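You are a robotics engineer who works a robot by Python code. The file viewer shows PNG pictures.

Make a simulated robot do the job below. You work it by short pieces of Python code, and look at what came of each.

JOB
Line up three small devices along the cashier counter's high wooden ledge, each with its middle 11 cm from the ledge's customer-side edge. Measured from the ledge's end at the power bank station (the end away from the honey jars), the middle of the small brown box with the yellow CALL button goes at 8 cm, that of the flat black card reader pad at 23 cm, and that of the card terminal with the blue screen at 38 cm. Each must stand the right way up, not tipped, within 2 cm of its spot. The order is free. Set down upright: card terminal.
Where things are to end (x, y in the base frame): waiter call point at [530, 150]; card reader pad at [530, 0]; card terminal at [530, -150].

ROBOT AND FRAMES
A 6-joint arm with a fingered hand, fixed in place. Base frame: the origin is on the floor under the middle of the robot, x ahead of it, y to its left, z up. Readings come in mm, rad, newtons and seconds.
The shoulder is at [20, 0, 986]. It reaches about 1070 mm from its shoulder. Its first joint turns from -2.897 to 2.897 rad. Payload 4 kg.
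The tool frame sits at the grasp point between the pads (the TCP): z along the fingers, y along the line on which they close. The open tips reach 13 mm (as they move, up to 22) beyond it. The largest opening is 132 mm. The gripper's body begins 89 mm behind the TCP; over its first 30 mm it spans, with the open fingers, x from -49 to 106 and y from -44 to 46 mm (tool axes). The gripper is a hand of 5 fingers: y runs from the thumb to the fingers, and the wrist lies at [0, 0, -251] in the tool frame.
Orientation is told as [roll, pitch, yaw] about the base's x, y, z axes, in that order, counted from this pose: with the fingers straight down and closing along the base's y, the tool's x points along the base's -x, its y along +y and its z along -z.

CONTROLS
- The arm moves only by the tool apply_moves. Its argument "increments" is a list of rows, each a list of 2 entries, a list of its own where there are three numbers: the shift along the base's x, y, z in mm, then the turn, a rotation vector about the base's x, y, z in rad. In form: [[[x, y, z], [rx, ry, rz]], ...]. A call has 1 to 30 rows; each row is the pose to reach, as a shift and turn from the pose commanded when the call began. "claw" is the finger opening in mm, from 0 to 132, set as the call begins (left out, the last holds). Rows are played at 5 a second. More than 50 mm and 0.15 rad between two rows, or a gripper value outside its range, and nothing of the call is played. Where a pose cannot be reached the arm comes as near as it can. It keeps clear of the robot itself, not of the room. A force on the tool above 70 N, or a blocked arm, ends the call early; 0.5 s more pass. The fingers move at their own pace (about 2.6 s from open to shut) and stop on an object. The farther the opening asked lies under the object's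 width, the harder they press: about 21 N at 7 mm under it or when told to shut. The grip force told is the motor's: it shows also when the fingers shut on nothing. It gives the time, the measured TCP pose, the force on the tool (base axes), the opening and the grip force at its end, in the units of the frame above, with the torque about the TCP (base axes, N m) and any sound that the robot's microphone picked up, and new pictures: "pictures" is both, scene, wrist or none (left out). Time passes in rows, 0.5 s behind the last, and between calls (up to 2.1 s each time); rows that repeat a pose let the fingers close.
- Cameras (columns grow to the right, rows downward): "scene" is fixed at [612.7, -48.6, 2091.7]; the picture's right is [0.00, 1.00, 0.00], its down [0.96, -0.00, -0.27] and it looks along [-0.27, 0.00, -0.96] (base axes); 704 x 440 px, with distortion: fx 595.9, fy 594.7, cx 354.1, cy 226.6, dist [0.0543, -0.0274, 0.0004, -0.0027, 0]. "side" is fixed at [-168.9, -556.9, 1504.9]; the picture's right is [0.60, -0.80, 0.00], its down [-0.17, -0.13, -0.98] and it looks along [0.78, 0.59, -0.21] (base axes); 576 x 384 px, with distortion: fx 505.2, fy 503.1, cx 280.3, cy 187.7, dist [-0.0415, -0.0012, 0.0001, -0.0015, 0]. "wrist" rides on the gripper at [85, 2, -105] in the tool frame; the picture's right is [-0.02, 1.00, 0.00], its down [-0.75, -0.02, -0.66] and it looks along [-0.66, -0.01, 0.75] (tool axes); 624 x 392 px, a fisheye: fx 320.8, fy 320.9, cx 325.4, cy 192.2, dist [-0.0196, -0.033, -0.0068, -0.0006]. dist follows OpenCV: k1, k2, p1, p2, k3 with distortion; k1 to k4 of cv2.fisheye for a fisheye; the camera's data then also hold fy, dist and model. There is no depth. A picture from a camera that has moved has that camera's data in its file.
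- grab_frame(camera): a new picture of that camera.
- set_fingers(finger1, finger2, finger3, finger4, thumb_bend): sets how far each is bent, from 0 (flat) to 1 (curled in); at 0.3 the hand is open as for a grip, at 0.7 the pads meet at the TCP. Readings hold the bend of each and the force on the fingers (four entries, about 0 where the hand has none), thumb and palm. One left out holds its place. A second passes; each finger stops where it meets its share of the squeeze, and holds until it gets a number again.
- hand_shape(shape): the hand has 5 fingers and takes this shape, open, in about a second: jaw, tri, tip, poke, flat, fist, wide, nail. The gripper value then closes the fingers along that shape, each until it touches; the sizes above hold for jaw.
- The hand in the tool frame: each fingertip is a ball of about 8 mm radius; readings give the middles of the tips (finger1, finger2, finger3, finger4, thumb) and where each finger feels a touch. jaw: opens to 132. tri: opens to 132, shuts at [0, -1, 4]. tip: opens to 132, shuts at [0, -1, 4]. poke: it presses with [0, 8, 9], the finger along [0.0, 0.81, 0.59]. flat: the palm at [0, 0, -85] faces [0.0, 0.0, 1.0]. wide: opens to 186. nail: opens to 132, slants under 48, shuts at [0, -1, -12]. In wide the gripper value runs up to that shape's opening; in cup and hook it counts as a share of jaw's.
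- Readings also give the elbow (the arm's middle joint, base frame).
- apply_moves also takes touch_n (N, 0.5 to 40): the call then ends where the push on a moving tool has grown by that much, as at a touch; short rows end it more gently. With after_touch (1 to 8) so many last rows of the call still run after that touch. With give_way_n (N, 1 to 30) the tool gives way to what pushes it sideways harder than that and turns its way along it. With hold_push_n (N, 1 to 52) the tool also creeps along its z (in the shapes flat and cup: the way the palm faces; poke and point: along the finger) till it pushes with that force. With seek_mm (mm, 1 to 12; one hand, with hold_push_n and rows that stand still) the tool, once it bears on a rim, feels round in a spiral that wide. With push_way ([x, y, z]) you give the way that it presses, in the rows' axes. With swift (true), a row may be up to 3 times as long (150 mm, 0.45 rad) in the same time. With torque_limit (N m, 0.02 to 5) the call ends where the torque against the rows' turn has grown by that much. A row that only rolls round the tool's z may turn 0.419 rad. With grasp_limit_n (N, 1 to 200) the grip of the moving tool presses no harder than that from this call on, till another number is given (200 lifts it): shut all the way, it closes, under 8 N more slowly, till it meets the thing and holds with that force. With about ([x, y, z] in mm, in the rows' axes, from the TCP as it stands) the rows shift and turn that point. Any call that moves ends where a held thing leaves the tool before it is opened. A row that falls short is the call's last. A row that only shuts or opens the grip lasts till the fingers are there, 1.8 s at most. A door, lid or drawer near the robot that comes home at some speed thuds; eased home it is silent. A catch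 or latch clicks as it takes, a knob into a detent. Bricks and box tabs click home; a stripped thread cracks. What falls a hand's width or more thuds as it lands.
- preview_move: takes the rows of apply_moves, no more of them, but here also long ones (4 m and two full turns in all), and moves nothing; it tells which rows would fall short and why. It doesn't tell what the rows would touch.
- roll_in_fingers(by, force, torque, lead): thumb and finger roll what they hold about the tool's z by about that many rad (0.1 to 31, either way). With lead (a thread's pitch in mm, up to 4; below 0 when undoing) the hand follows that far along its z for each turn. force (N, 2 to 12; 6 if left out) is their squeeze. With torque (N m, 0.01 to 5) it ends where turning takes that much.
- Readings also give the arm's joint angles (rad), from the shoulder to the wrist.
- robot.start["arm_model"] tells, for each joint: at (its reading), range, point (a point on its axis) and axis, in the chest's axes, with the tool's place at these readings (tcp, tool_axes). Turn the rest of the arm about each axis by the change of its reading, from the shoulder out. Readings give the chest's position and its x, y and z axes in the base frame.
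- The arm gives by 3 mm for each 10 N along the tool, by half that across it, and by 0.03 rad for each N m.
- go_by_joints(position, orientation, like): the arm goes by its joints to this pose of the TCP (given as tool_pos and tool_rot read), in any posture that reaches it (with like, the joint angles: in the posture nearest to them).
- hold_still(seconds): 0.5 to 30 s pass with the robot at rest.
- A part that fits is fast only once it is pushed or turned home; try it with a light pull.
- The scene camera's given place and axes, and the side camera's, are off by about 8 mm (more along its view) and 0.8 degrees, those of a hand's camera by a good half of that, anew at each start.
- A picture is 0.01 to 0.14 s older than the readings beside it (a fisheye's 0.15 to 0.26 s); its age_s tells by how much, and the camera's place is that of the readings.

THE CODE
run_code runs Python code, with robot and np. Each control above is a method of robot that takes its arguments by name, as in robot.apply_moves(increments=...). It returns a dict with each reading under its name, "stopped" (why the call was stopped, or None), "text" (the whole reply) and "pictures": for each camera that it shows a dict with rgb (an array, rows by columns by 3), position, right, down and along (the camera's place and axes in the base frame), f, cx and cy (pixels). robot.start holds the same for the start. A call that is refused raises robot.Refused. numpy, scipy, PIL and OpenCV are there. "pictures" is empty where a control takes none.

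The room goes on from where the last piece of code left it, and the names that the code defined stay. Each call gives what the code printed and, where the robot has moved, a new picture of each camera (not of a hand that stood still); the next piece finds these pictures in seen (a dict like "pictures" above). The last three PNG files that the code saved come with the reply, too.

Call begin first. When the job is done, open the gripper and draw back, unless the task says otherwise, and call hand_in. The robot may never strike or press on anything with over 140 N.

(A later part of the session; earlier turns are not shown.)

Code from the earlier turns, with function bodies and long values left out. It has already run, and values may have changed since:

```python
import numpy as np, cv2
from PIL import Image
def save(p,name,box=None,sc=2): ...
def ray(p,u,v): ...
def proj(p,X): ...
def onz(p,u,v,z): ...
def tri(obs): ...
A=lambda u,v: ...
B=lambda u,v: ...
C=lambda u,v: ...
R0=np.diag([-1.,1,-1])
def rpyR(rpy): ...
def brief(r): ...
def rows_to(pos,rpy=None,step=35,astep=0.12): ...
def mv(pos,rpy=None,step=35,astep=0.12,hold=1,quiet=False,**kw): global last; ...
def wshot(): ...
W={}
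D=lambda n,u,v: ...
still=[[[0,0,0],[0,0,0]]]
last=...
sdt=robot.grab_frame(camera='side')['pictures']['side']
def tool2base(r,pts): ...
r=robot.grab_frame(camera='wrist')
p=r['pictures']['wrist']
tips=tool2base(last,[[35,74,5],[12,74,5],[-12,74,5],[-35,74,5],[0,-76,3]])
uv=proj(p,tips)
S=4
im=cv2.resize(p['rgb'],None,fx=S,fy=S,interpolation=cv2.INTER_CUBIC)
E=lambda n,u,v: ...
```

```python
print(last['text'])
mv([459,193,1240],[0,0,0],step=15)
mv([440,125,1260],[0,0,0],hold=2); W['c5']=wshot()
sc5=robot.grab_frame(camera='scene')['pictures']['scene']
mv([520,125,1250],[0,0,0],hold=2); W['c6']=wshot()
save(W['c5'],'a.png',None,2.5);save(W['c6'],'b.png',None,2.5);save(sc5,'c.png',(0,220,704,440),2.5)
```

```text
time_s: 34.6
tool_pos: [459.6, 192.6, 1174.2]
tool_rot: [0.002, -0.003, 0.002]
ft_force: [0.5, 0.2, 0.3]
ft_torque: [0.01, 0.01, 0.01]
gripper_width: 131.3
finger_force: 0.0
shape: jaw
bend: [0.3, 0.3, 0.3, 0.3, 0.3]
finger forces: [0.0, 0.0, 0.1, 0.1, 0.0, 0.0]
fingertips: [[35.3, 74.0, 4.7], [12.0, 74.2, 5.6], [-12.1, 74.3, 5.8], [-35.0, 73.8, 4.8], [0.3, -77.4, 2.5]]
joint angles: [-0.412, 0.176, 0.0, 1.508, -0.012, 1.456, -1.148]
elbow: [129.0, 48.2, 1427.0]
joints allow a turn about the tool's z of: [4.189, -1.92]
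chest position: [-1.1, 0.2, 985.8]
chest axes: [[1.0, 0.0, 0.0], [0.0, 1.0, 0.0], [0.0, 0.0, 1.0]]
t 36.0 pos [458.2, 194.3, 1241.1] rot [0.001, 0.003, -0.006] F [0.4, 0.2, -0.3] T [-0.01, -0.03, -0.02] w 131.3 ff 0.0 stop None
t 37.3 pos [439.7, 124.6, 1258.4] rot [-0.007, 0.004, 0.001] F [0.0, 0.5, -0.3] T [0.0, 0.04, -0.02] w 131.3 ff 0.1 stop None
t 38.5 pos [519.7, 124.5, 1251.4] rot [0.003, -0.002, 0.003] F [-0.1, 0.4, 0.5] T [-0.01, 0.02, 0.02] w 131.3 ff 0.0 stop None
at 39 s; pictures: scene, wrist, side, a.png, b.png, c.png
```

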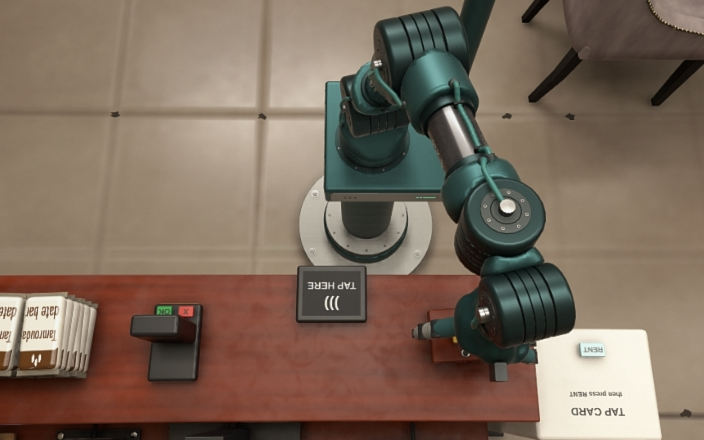

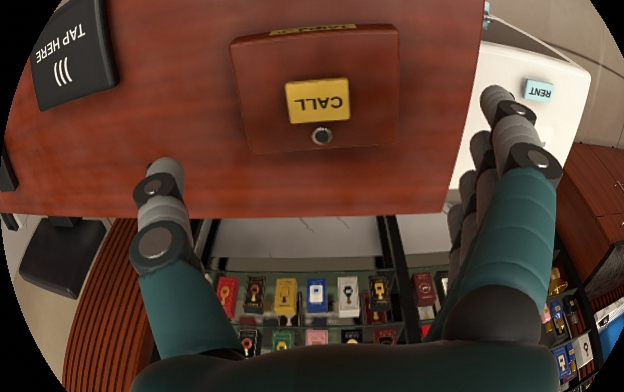

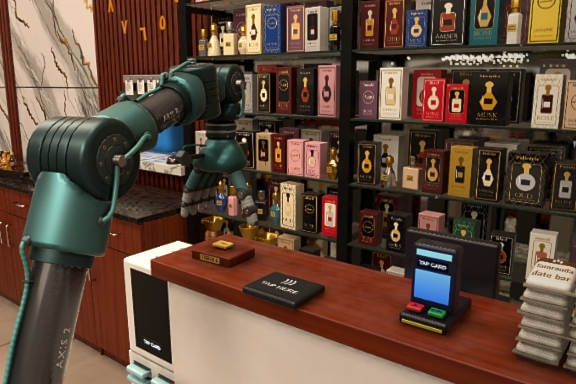

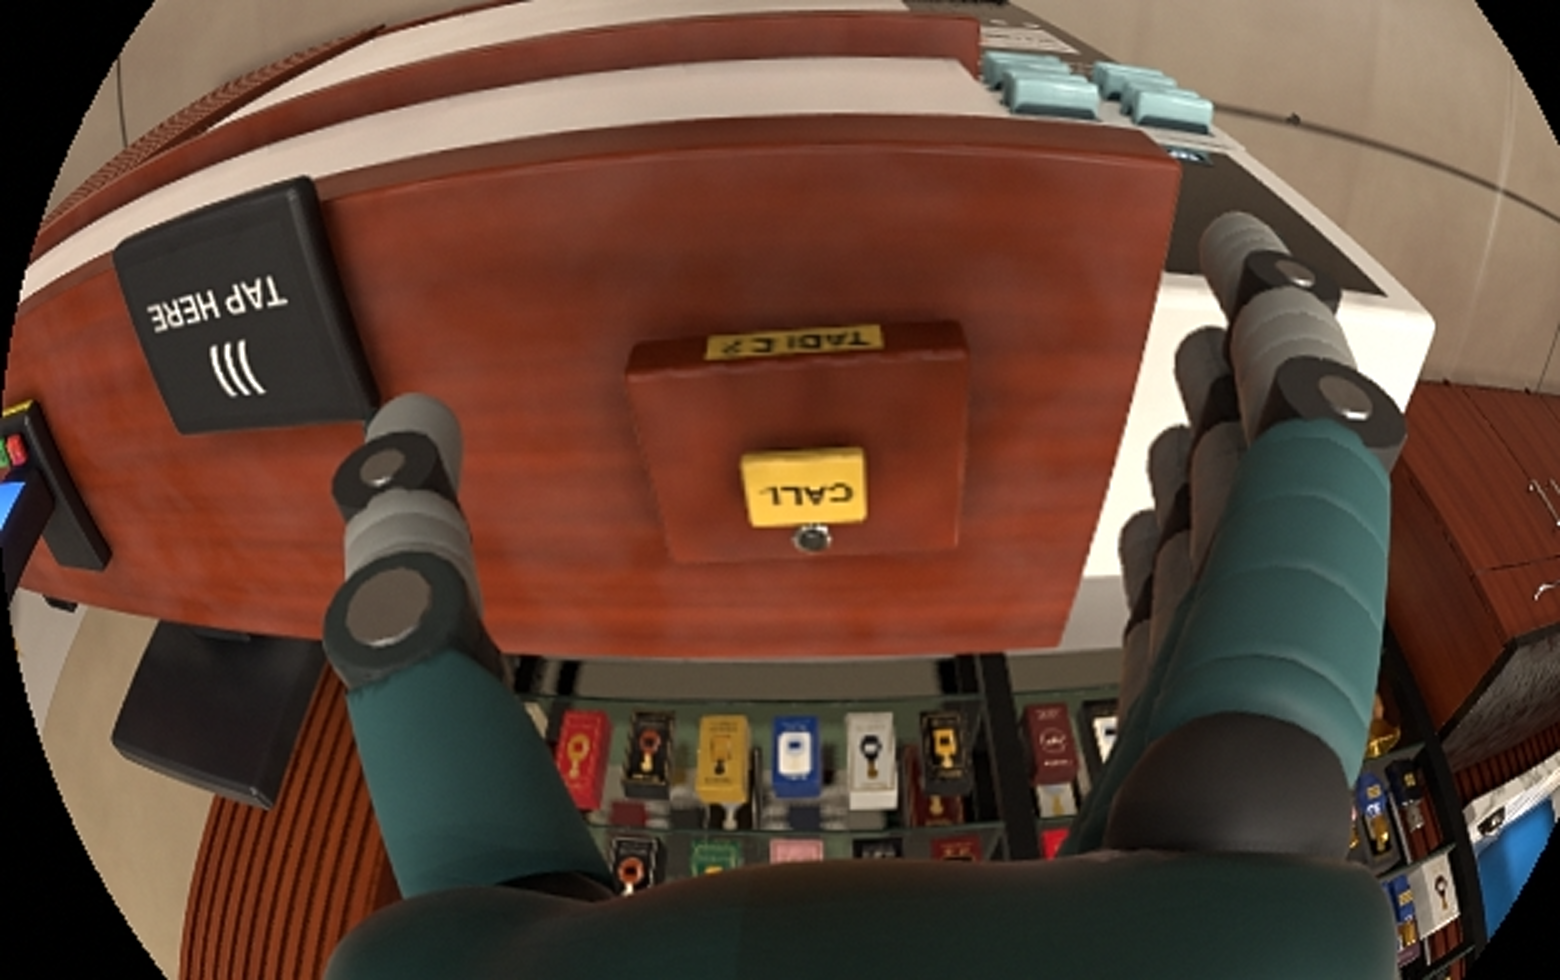

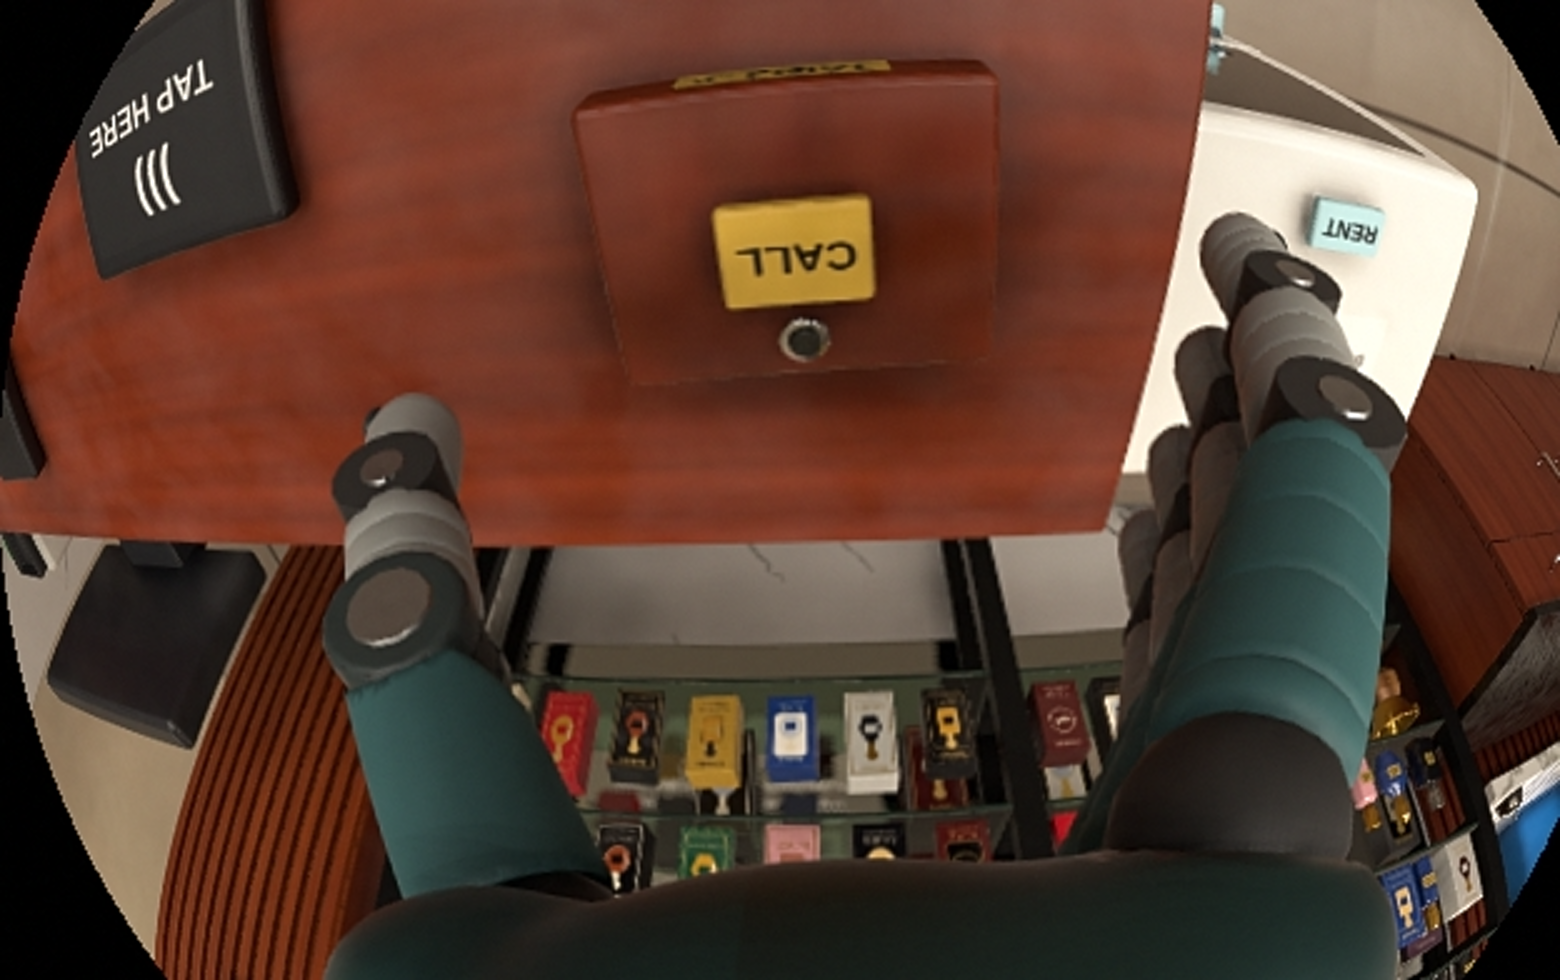

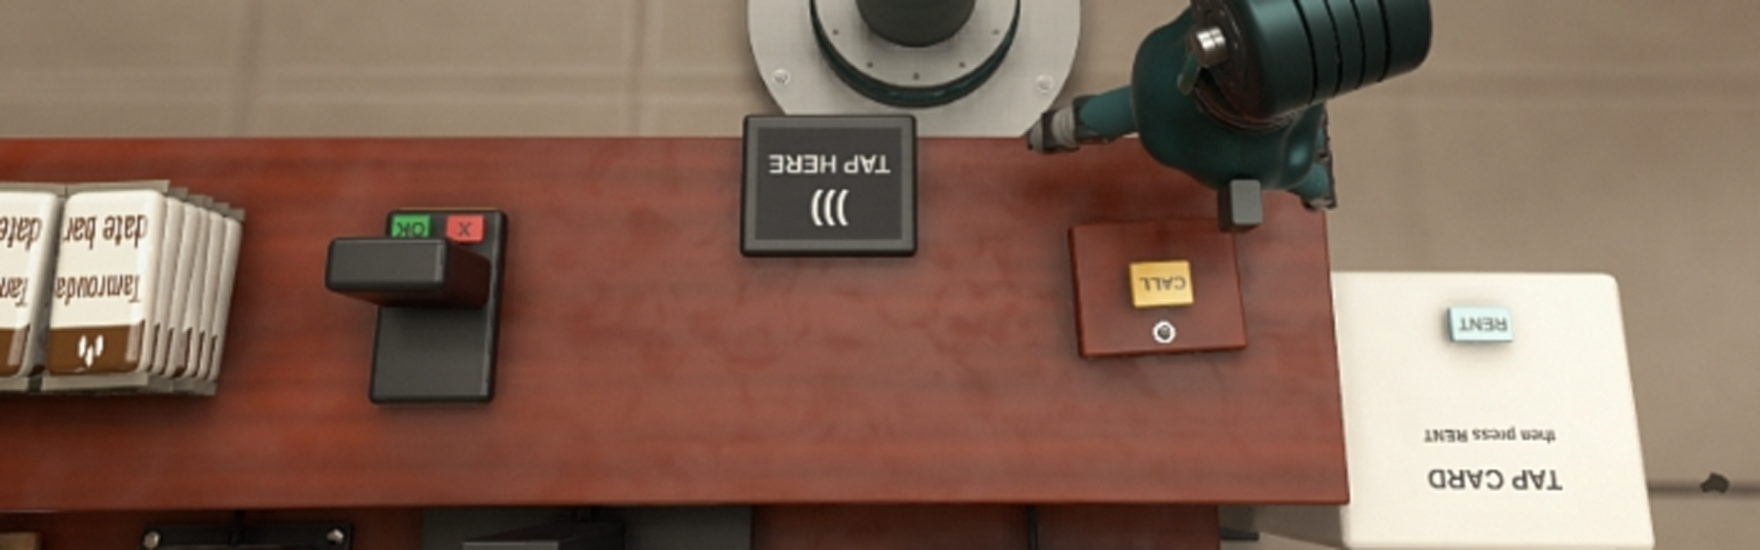

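```python
cs=[tri([D('c5',627,376),D('c6',574,116)]),tri([D('c5',970,358),D('c6',998,80)]),tri([D('c5',958,548),D('c6',990,360)]),tri([D('c5',674,562),D('c6',630,385)])]
print(cs)
q=np.array([onz(*D('c6',u,v),1172) for u,v in [(574,116),(998,80),(990,360),(630,385)]]);print(q.round(1),q.mean(0))
e=(q[1]-q[0]+q[2]-q[3]);yaw=np.arctan2(-e[0],e[1]);print('yaw',yaw)
print('CALL',tri([D('c5',806,494),D('c6',796,258)]))
cb=q.mean(0)
mv([cb[0],cb[1],1205],[0,0,yaw],hold=2)
```

```text
[(array([ 479.7,   69.7, 1173.4]), [0.2, 0.2]), (array([ 473. ,  167.3, 1176.7]), [0.0, 0.0]), (array([ 551.2,  172.2, 1173.9]), [0.4, 0.4]), (array([ 558.6,   72.9, 1172.4]), [0.2, 0.2])]
[[ 480.    69.1 1172. ]
 [ 474.   168.4 1172. ]
 [ 552.5  173.1 1172. ]
 [ 558.9   72.6 1172. ]] [ 516.38135929  120.78157473 1172.        ]
yaw 0.06187043985339888
CALL (array([ 515.2,  121. , 1185.4]), [0.1, 0.1])
t 39.4 pos [517.3, 121.2, 1204.7] rot [0.0, 0.0, 0.058] F [-0.2, 0.0, -0.1] T [-0.02, 0.01, -0.01] w 131.3 ff 0.0 stop None
at 39 s; pictures: scene, wrist, side
```

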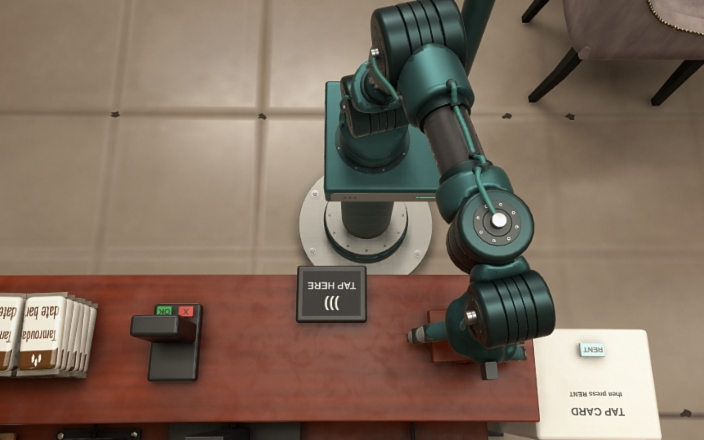

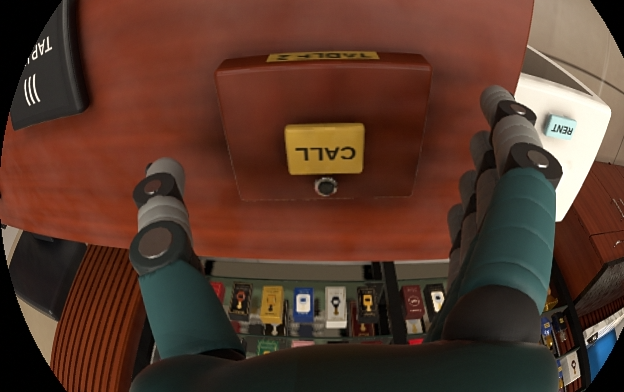

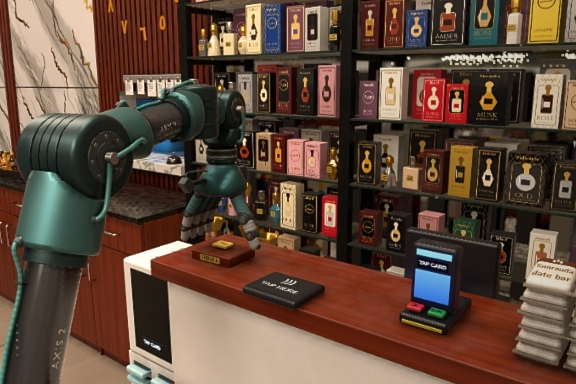

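```python
mv([cb[0],cb[1],1175],[0,0,yaw],step=4,hold=1,touch_n=4)
if last['stopped'] is None:
    last=robot.apply_moves(increments=still*8,claw=85,grasp_limit_n=14)
    print(last['text'])
```

```text
t 41.5 pos [517.5, 120.2, 1173.8] rot [0.0, 0.0, 0.058] F [0.6, -0.2, -0.4] T [0.0, 0.02, 0.03] w 131.3 ff 0.1 stop None
time_s: 44.2
tool_pos: [517.7, 120.1, 1173.7]
tool_rot: [0.001, 0.0, 0.058]
ft_force: [0.2, 0.8, -0.2]
mean force: [-0.16, -0.07, -0.01]
ft_torque: [0.03, -0.03, 0.0]
gripper_width: 90.4
finger_force: 14.5
shape: jaw
bend: [0.43, 0.43, 0.43, 0.43, 0.41]
finger forces: [3.5, 3.7, 3.7, 3.5, 14.4, 0.0]
fingertips: [[35.5, 52.4, 5.2], [12.6, 52.1, 4.8], [-12.1, 51.5, 4.6], [-35.2, 52.0, 4.1], [-0.2, -61.0, 3.0]]
touch: [[35.3, 46.1, 4.9], [11.8, 46.6, 5.1], [-11.4, 45.8, 5.4], [-35.3, 46.0, 5.0], [0.3, -54.0, -0.9]]
joint angles: [-0.236, 0.25, 0.0, 1.407, -0.01, 1.485, -1.382]
elbow: [165.0, 32.6, 1414.1]
joints allow a turn about the tool's z of: [4.363, -1.571]
chest position: [-1.1, 0.2, 985.8]
chest axes: [[1.0, 0.0, 0.0], [0.0, 1.0, 0.0], [0.0, 0.0, 1.0]]
at 44 s; pictures: scene, wrist, side
```

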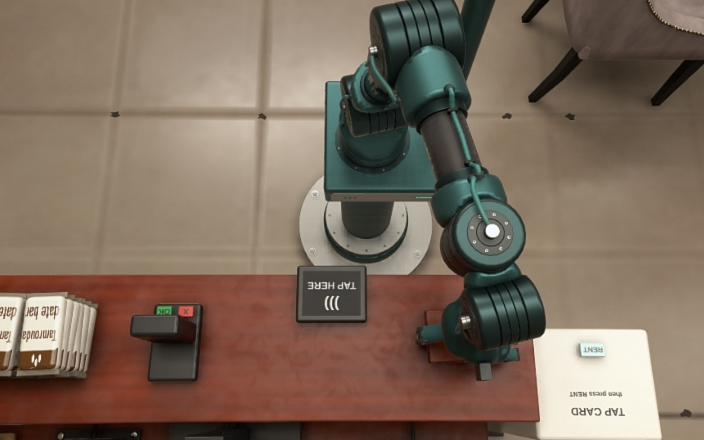

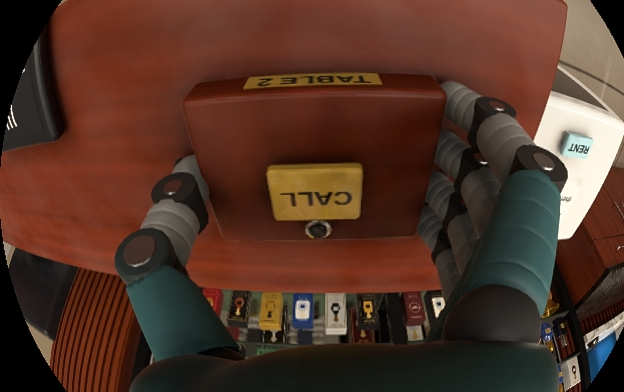

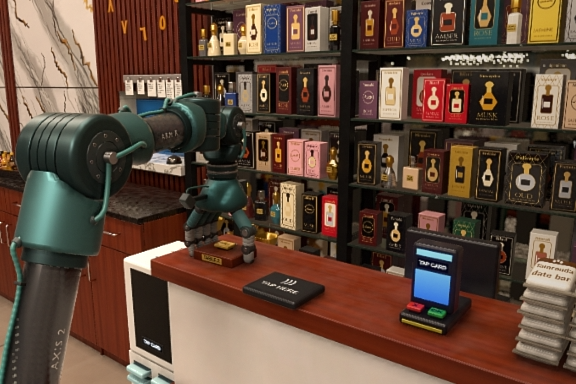

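```python
p0=last['tool_pos']
mv([p0[0],p0[1],1187],None,step=4,hold=3)
print(last['finger forces'],last.get('touch'),last.get('mean force'))
if last['stopped'] is None and last['finger_force']>8:
    mv([531,154,1187],[0,0,0],step=10,hold=3)
    print(last['finger forces'],last.get('touch'),last.get('mean force'))
save(robot.grab_frame(camera='side')['pictures']['side'],'c.png',(130,170,330,310),5)
```

```text
t 45.7 pos [515.4, 120.4, 1187.3] rot [0.0, 0.0, 0.058] F [0.4, 0.2, -0.3] T [0.03, -0.02, 0.01] w 90.4 ff 14.4 stop None
[3.4, 3.6, 3.7, 3.5, 14.5, 0.1] [[35.4, 46.1, 4.9], [12.8, 45.7, 4.7], [-10.6, 45.8, 5.0], [-35.8, 45.4, 4.8], [-0.4, -54.1, -1.5]] [-0.14, -0.04, -1.53]
t 47.5 pos [531.2, 154.5, 1186.6] rot [-0.001, -0.002, 0.005] F [0.6, -0.3, -0.7] T [0.01, 0.02, -0.02] w 90.9 ff 13.9 stop None
[3.3, 3.0, 4.1, 3.7, 14.2, 0.0] [[34.1, 46.0, 4.9], [12.1, 46.0, 6.0], [-11.1, 46.3, 4.7], [-34.4, 46.0, 5.4], [0.2, -53.0, -1.4]] [0.1, 0.04, -1.62]
at 47 s; pictures: scene, wrist, side, c.png
```

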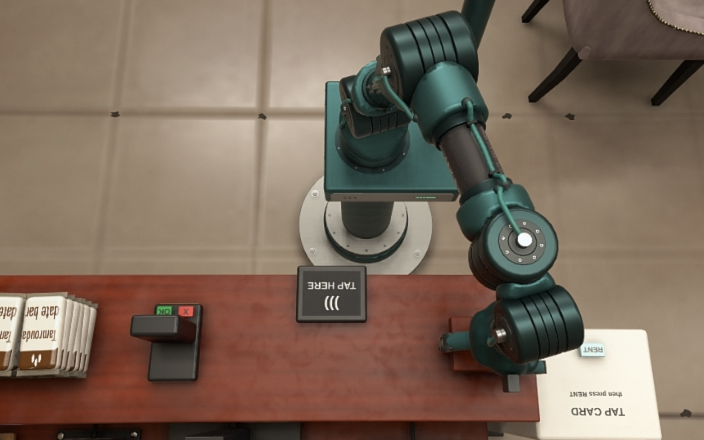

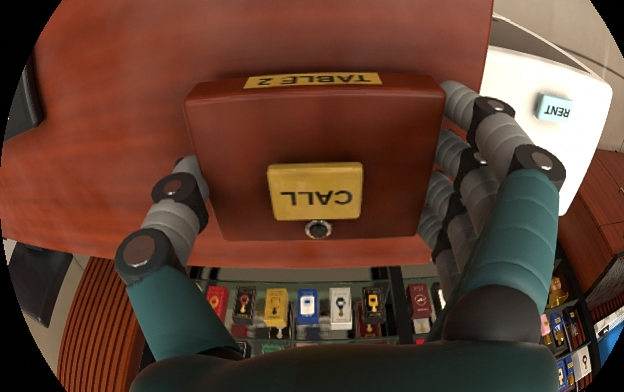

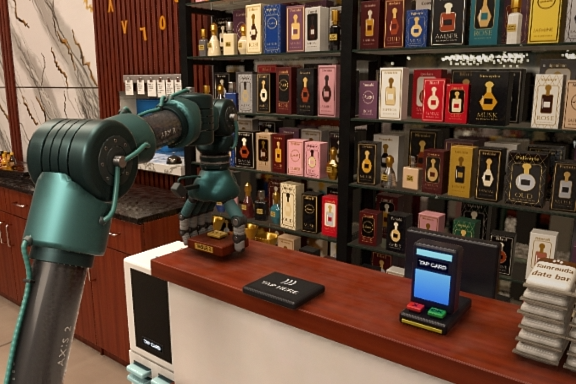

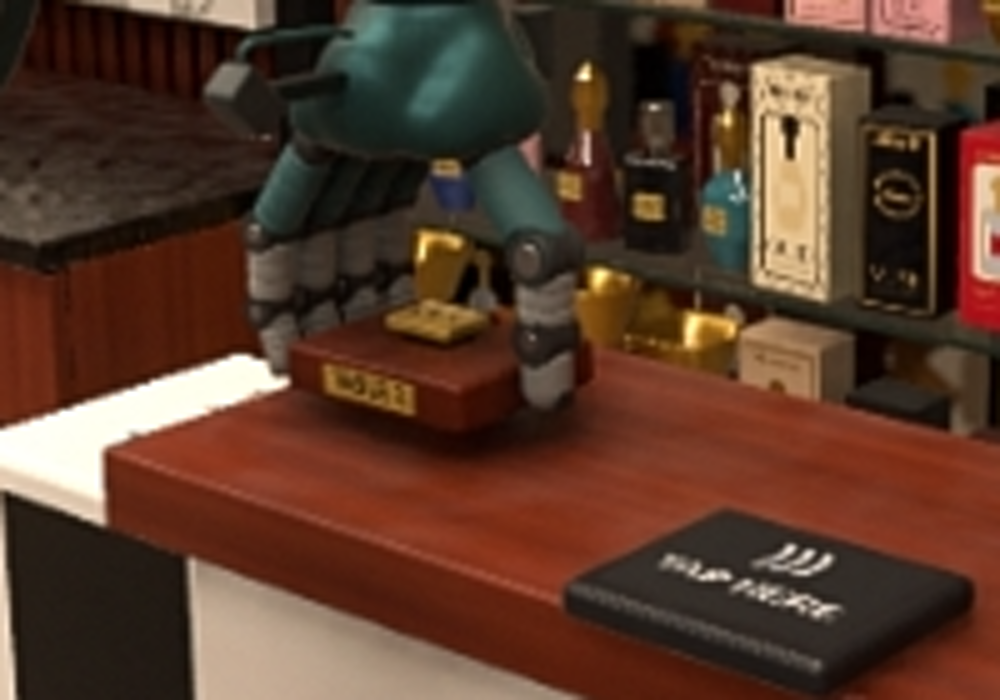

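```python
mv([531,154,1171],[0,0,0],step=1.5,hold=0,touch_n=3)
r=robot.hold_still(seconds=0.5); last=r; brief(r)
if r['tool_pos'][2]<1176.5:
    last=robot.apply_moves(increments=still*7,claw=125); brief(last)
    p0=last['tool_pos']
    mv([p0[0],p0[1],1250],None,step=12,hold=2)
    W['c7']=wshot()
    mv([452.5,-79.5,1235],[0,0,0],hold=2,claw=132)
    W['p3']=wshot()
    save(W['c7'],'a.png',None,2.5);save(W['p3'],'b.png',None,2.5)
```

```text
t 50.3 pos [531.6, 152.6, 1174.8] rot [0.001, 0.0, 0.005] F [0.4, -0.3, 0.3] T [0.1, 0.08, 0.01] w 90.9 ff 14.6 stop stopped in row 11: the force on the tool changed by as much as was asked; the commanded pose now lies on the row's line, as far along as the tool got
t 50.8 pos [531.5, 152.4, 1174.7] rot [0.006, 0.001, -0.004] F [-0.1, 0.5, 0.3] T [0.11, 0.04, 0.04] w 90.9 ff 14.2 stop None
t 53.5 pos [531.6, 152.6, 1174.8] rot [0.004, -0.001, -0.004] F [0.3, -0.3, -0.2] T [0.02, -0.02, 0.0] w 125.0 ff 0.2 stop None
t 55.4 pos [529.7, 152.4, 1248.8] rot [0.004, -0.001, -0.004] F [-0.3, 0.3, 0.4] T [0.01, 0.0, 0.01] w 125.0 ff 0.2 stop None
t 57.3 pos [453.4, -77.6, 1236.9] rot [-0.002, 0.0, 0.004] F [-0.2, 0.5, 0.0] T [0.0, 0.01, 0.01] w 130.8 ff 0.0 stop None
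at 57 s; pictures: scene, wrist, side, a.png, b.png
```

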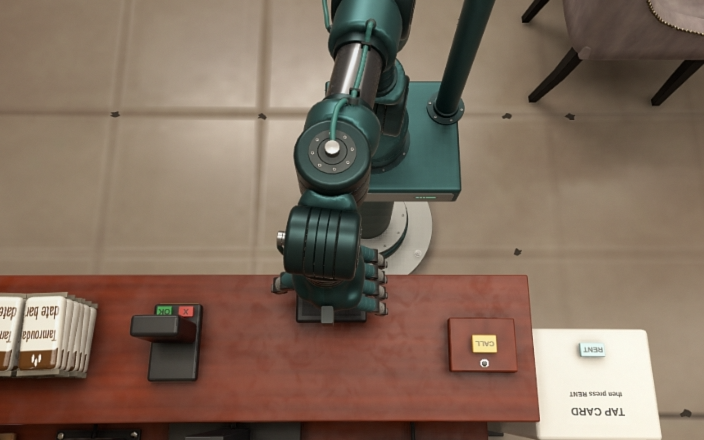

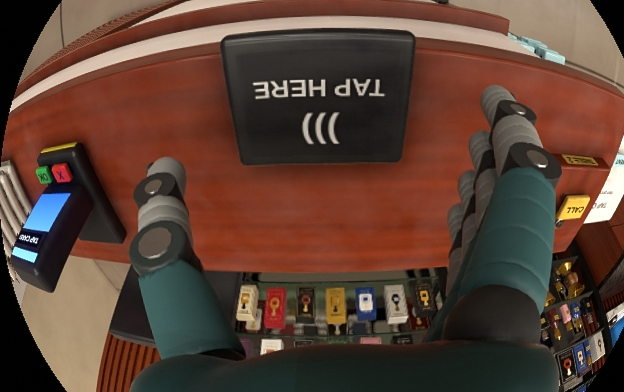

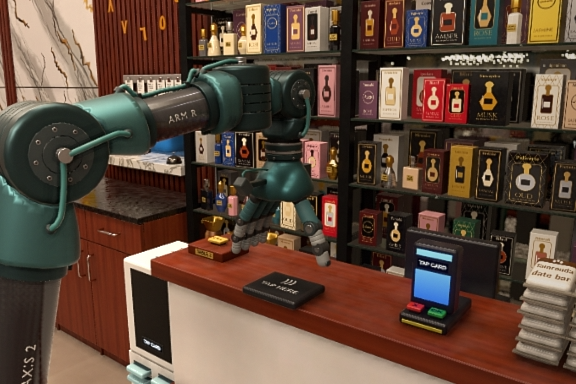

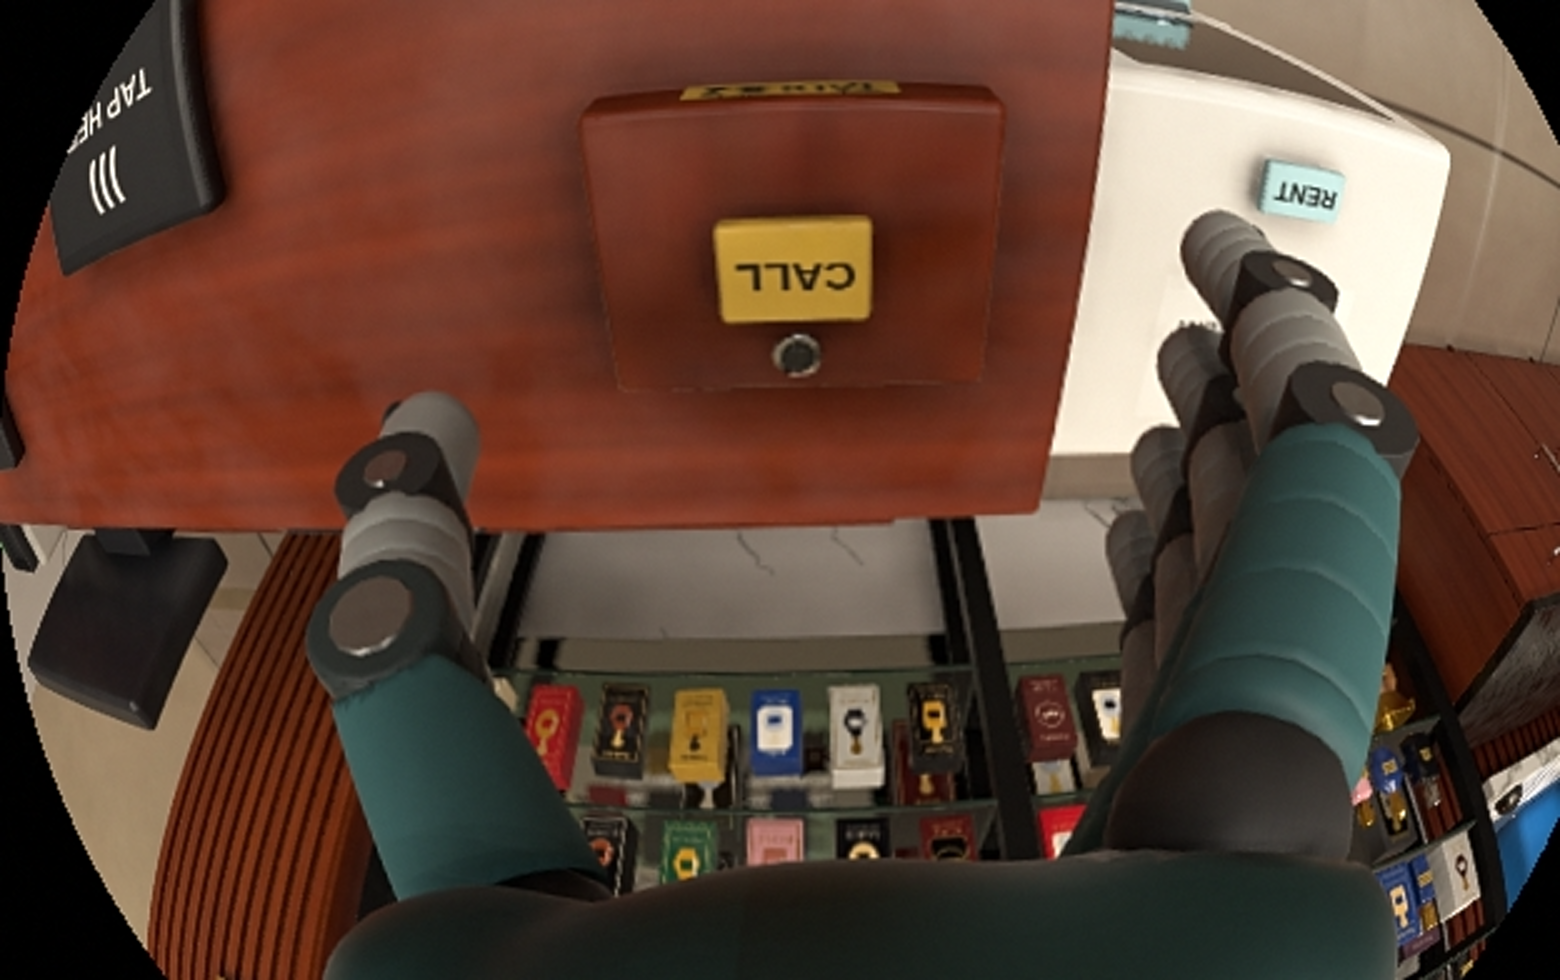

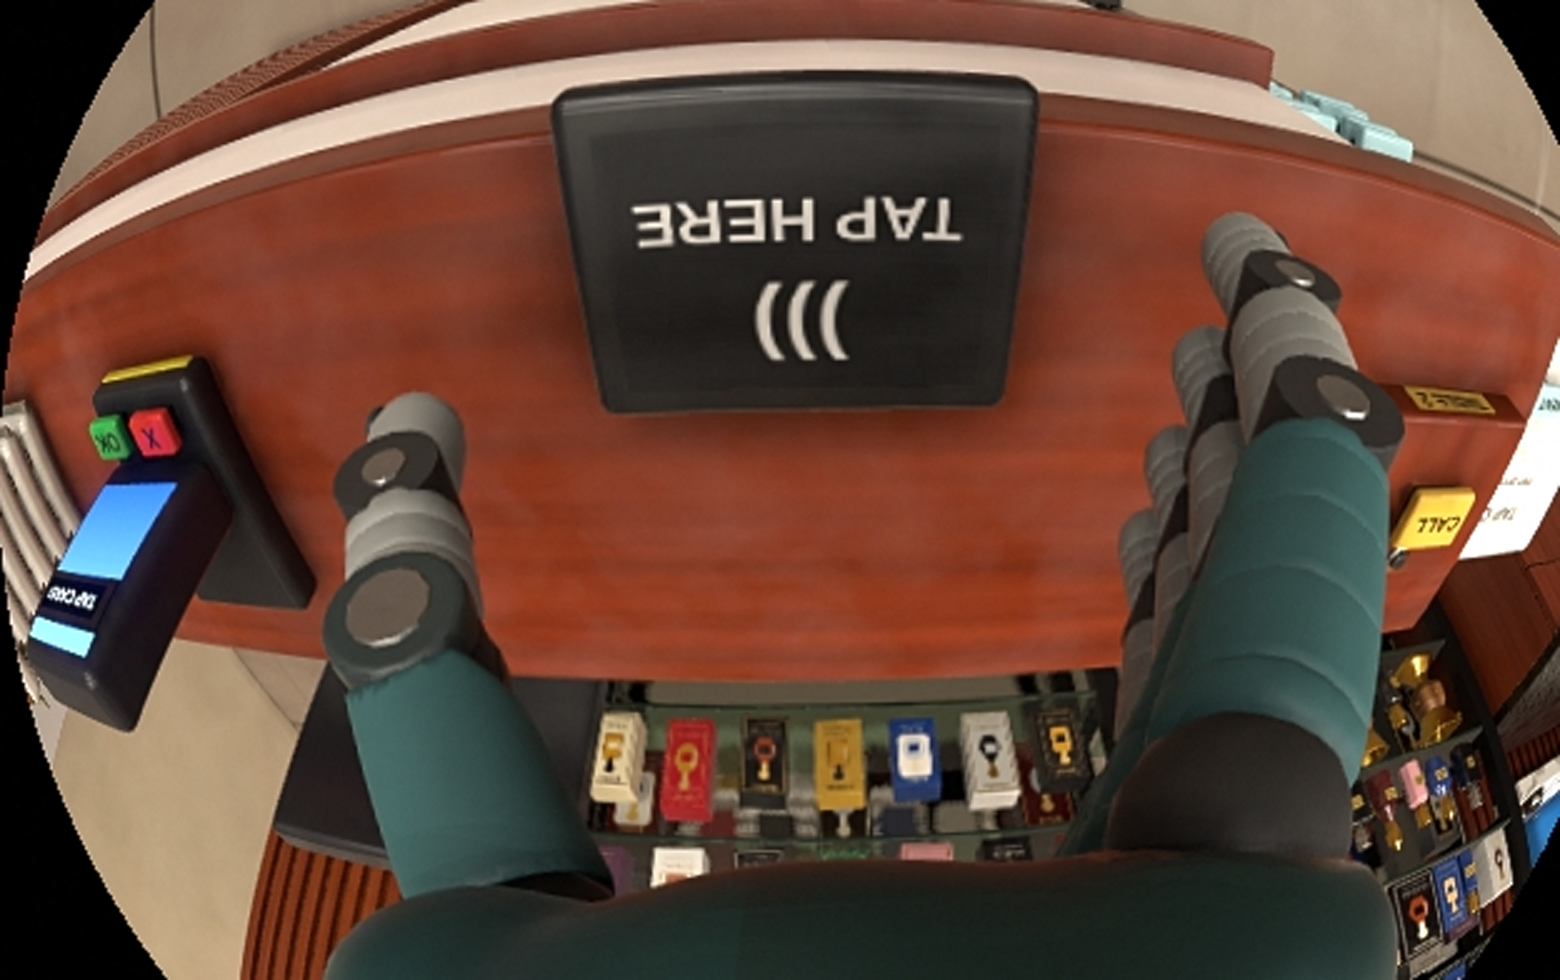

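```python
q=np.array([onz(*D('c7',u,v),1173) for u,v in [(582,124),(1003,106),(982,380),(618,390)]]);print('box',q.round(1),q.mean(0), 'ledge end',onz(*D('c7',1080,260),1154))
q=np.array([onz(*D('p3',u,v),1165) for u,v in [(551,100),(1040,88),(1003,405),(603,412)]]);print('pad',q.round(1),q.mean(0))
pc=q.mean(0)
mv([pc[0],pc[1]+1,1195],[0,0,0],step=15,hold=2)
```

```text
box [[ 493.1   98.7 1173. ]
 [ 491.9  196.5 1173. ]
 [ 569.4  197.5 1173. ]
 [ 570.1   96.3 1173. ]] [ 531.14038558  147.22978569 1173.        ] ledge end [ 540.76947547  227.09882226 1154.        ]
pad [[ 406.8 -137.6 1165. ]
 [ 406.3  -27.4 1165. ]
 [ 495.   -27.  1165. ]
 [ 496.1 -138.1 1165. ]] [ 451.04010648  -82.51346359 1165.        ]
t 58.5 pos [451.5, -82.7, 1194.5] rot [0.001, 0.002, -0.003] F [0.6, -0.6, 0.4] T [-0.01, 0.01, -0.01] w 130.8 ff 0.1 stop None
at 59 s; pictures: scene, wrist, side
```

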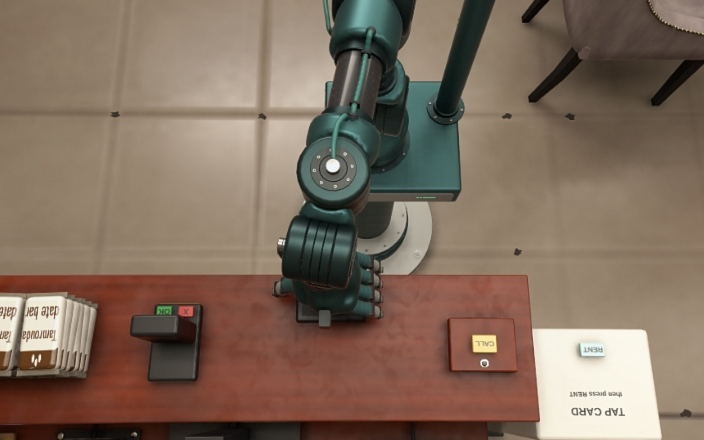

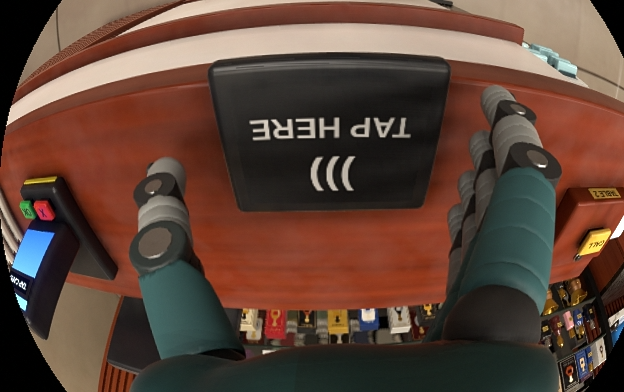

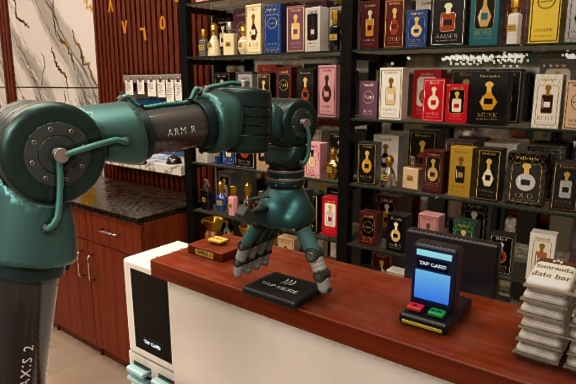

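```python
mv([452,-80,1178],[0,0,0],step=5,hold=1,touch_n=4)
if last['stopped'] is None:
    mv([452,-80,1170],[0,0,0],step=1,hold=0,touch_n=2)
    print(last['finger forces'])
    if last['tool_pos'][2]<1175:
        last=robot.apply_moves(increments=[[[0,0,0.6],[0,0,0]]]*8,claw=95,grasp_limit_n=12)
        print(last['text'])
save(robot.grab_frame(camera='side')['pictures']['side'],'c.png',(190,200,390,340),5)
```

```text
t 59.8 pos [452.2, -77.9, 1177.3] rot [0.001, 0.001, 0.006] F [-0.2, 0.5, -0.2] T [0.0, -0.02, 0.01] w 130.8 ff 0.1 stop None
t 62.0 pos [451.3, -82.2, 1171.5] rot [0.001, 0.002, -0.003] F [-1.4, -0.1, 1.8] T [0.04, 0.0, 0.0] w 130.9 ff 0.2 stop stopped in row 8: the force on the tool changed by as much as was asked; the commanded pose now lies on the row's line, as far along as the tool got
[0.4, 0.1, 0.3, 0.2, 0.4, 0.0]
time_s: 63.8
tool_pos: [451.2, -80.0, 1174.4]
tool_rot: [0.001, 0.004, -0.003]
ft_force: [0.9, 1.0, 2.6]
mean force: [-0.03, 0.3, 2.23]
ft_torque: [0.13, -0.03, 0.0]
gripper_width: 104.4
finger_force: 12.1
shape: jaw
bend: [0.39, 0.39, 0.39, 0.39, 0.37]
finger forces: [3.3, 3.6, 3.6, 3.6, 11.4, 0.1]
fingertips: [[35.6, 59.4, 5.8], [11.7, 59.6, 5.7], [-11.8, 58.2, 4.9], [-34.6, 58.9, 4.9], [-0.4, -64.9, 4.0]]
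touch: [[32.1, 56.3, 8.9], [10.2, 52.1, 6.7], [-12.2, 54.6, 7.3], [-35.1, 54.0, 6.8], [-0.3, -57.2, 1.0]]
joint angles: [0.188, 0.089, 0.0, 1.621, -0.012, 1.435, -1.745]
elbow: [98.3, -14.4, 1436.2]
joints allow a turn about the tool's z of: [4.712, -1.222]
chest position: [-1.1, 0.2, 985.8]
chest axes: [[1.0, 0.0, 0.0], [0.0, 1.0, 0.0], [0.0, 0.0, 1.0]]
at 64 s; pictures: scene, wrist, side, c.png
```

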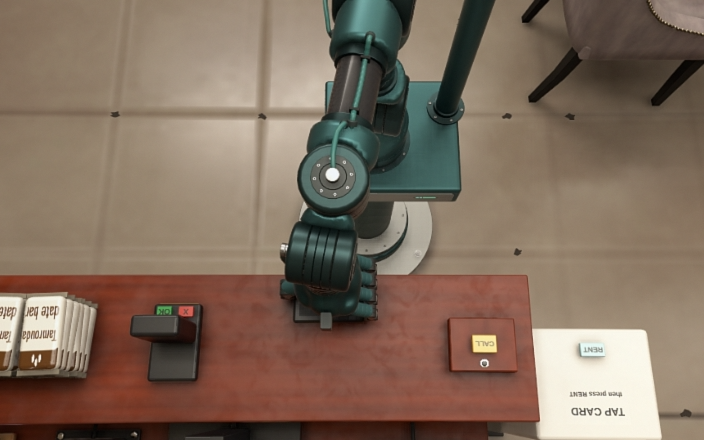

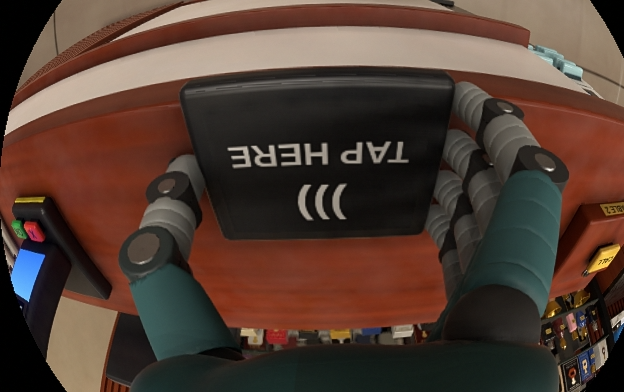

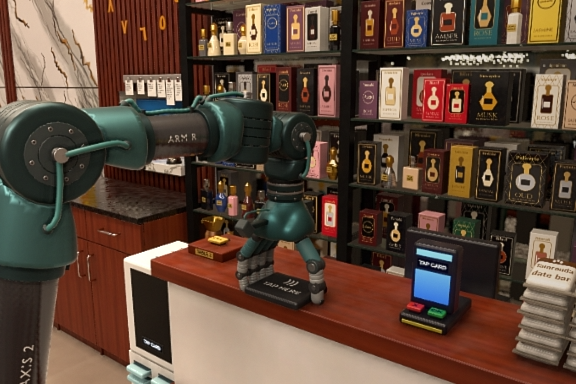

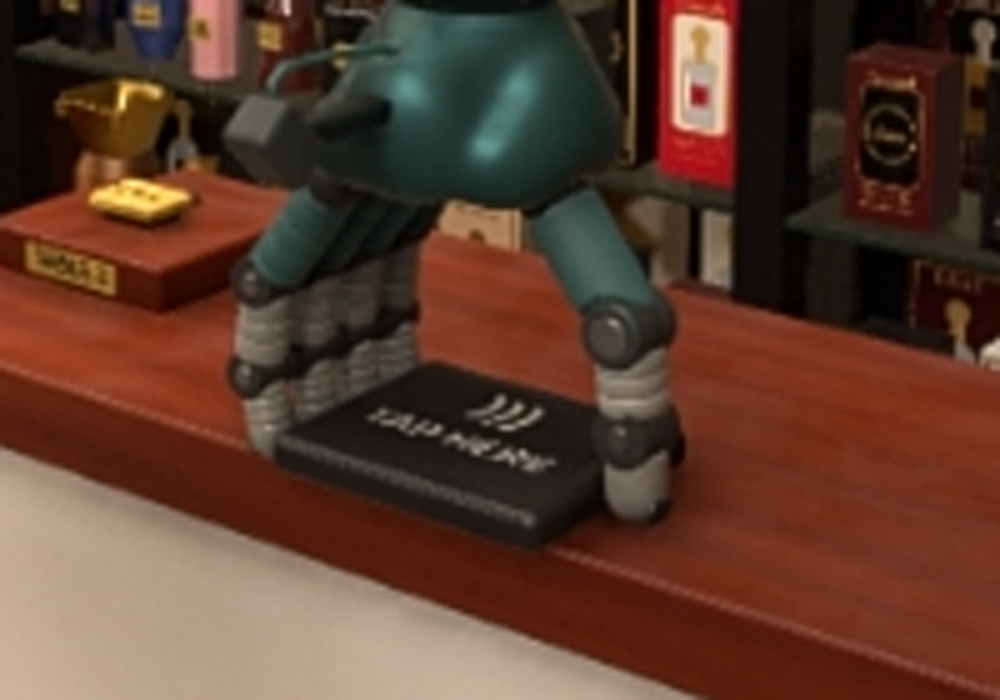

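```python
p0=last['tool_pos']
mv([p0[0]+3,p0[1],1184],None,step=3,hold=3)
print(last['finger forces'],last.get('touch'),last.get('mean force'))
if last['stopped'] is None and last['finger_force']>8 and last['gripper_width']>98 and last['mean force'][2]<-0.4:
    mv([529.5,3.5,1185],[0,0,0],step=10,hold=3)
    print(last['finger forces'],last.get('touch'),last.get('mean force'))
W['p4']=wshot(); save(W['p4'],'a.png',None,2.5)
save(robot.grab_frame(camera='side')['pictures']['side'],'c.png',(170,190,370,330),5)
```

```text
t 65.3 pos [455.9, -81.1, 1182.1] rot [0.0, 0.002, -0.003] F [-0.1, 0.1, -0.9] T [0.01, 0.04, 0.0] w 103.9 ff 12.6 stop None
[2.6, 3.1, 3.1, 3.0, 11.9, 0.0] [[33.6, 51.8, 6.2], [10.8, 51.8, 4.8], [-11.4, 52.2, 4.2], [-35.0, 51.5, 5.1], [0.6, -58.2, 0.7]] [-0.23, 0.02, -1.67]
t 68.4 pos [528.4, 3.2, 1186.3] rot [0.001, -0.004, -0.004] F [1.0, 0.3, -1.2] T [0.04, -0.01, 0.0] w 103.9 ff 11.8 stop None
[2.5, 3.2, 3.1, 3.0, 12.0, 0.0] [[34.6, 52.7, 5.8], [11.2, 52.2, 5.4], [-11.9, 51.6, 4.4], [-35.2, 51.7, 4.9], [0.4, -57.1, 1.3]] [0.29, 0.28, -1.36]
at 68 s; pictures: scene, wrist, side, a.png, c.png
```

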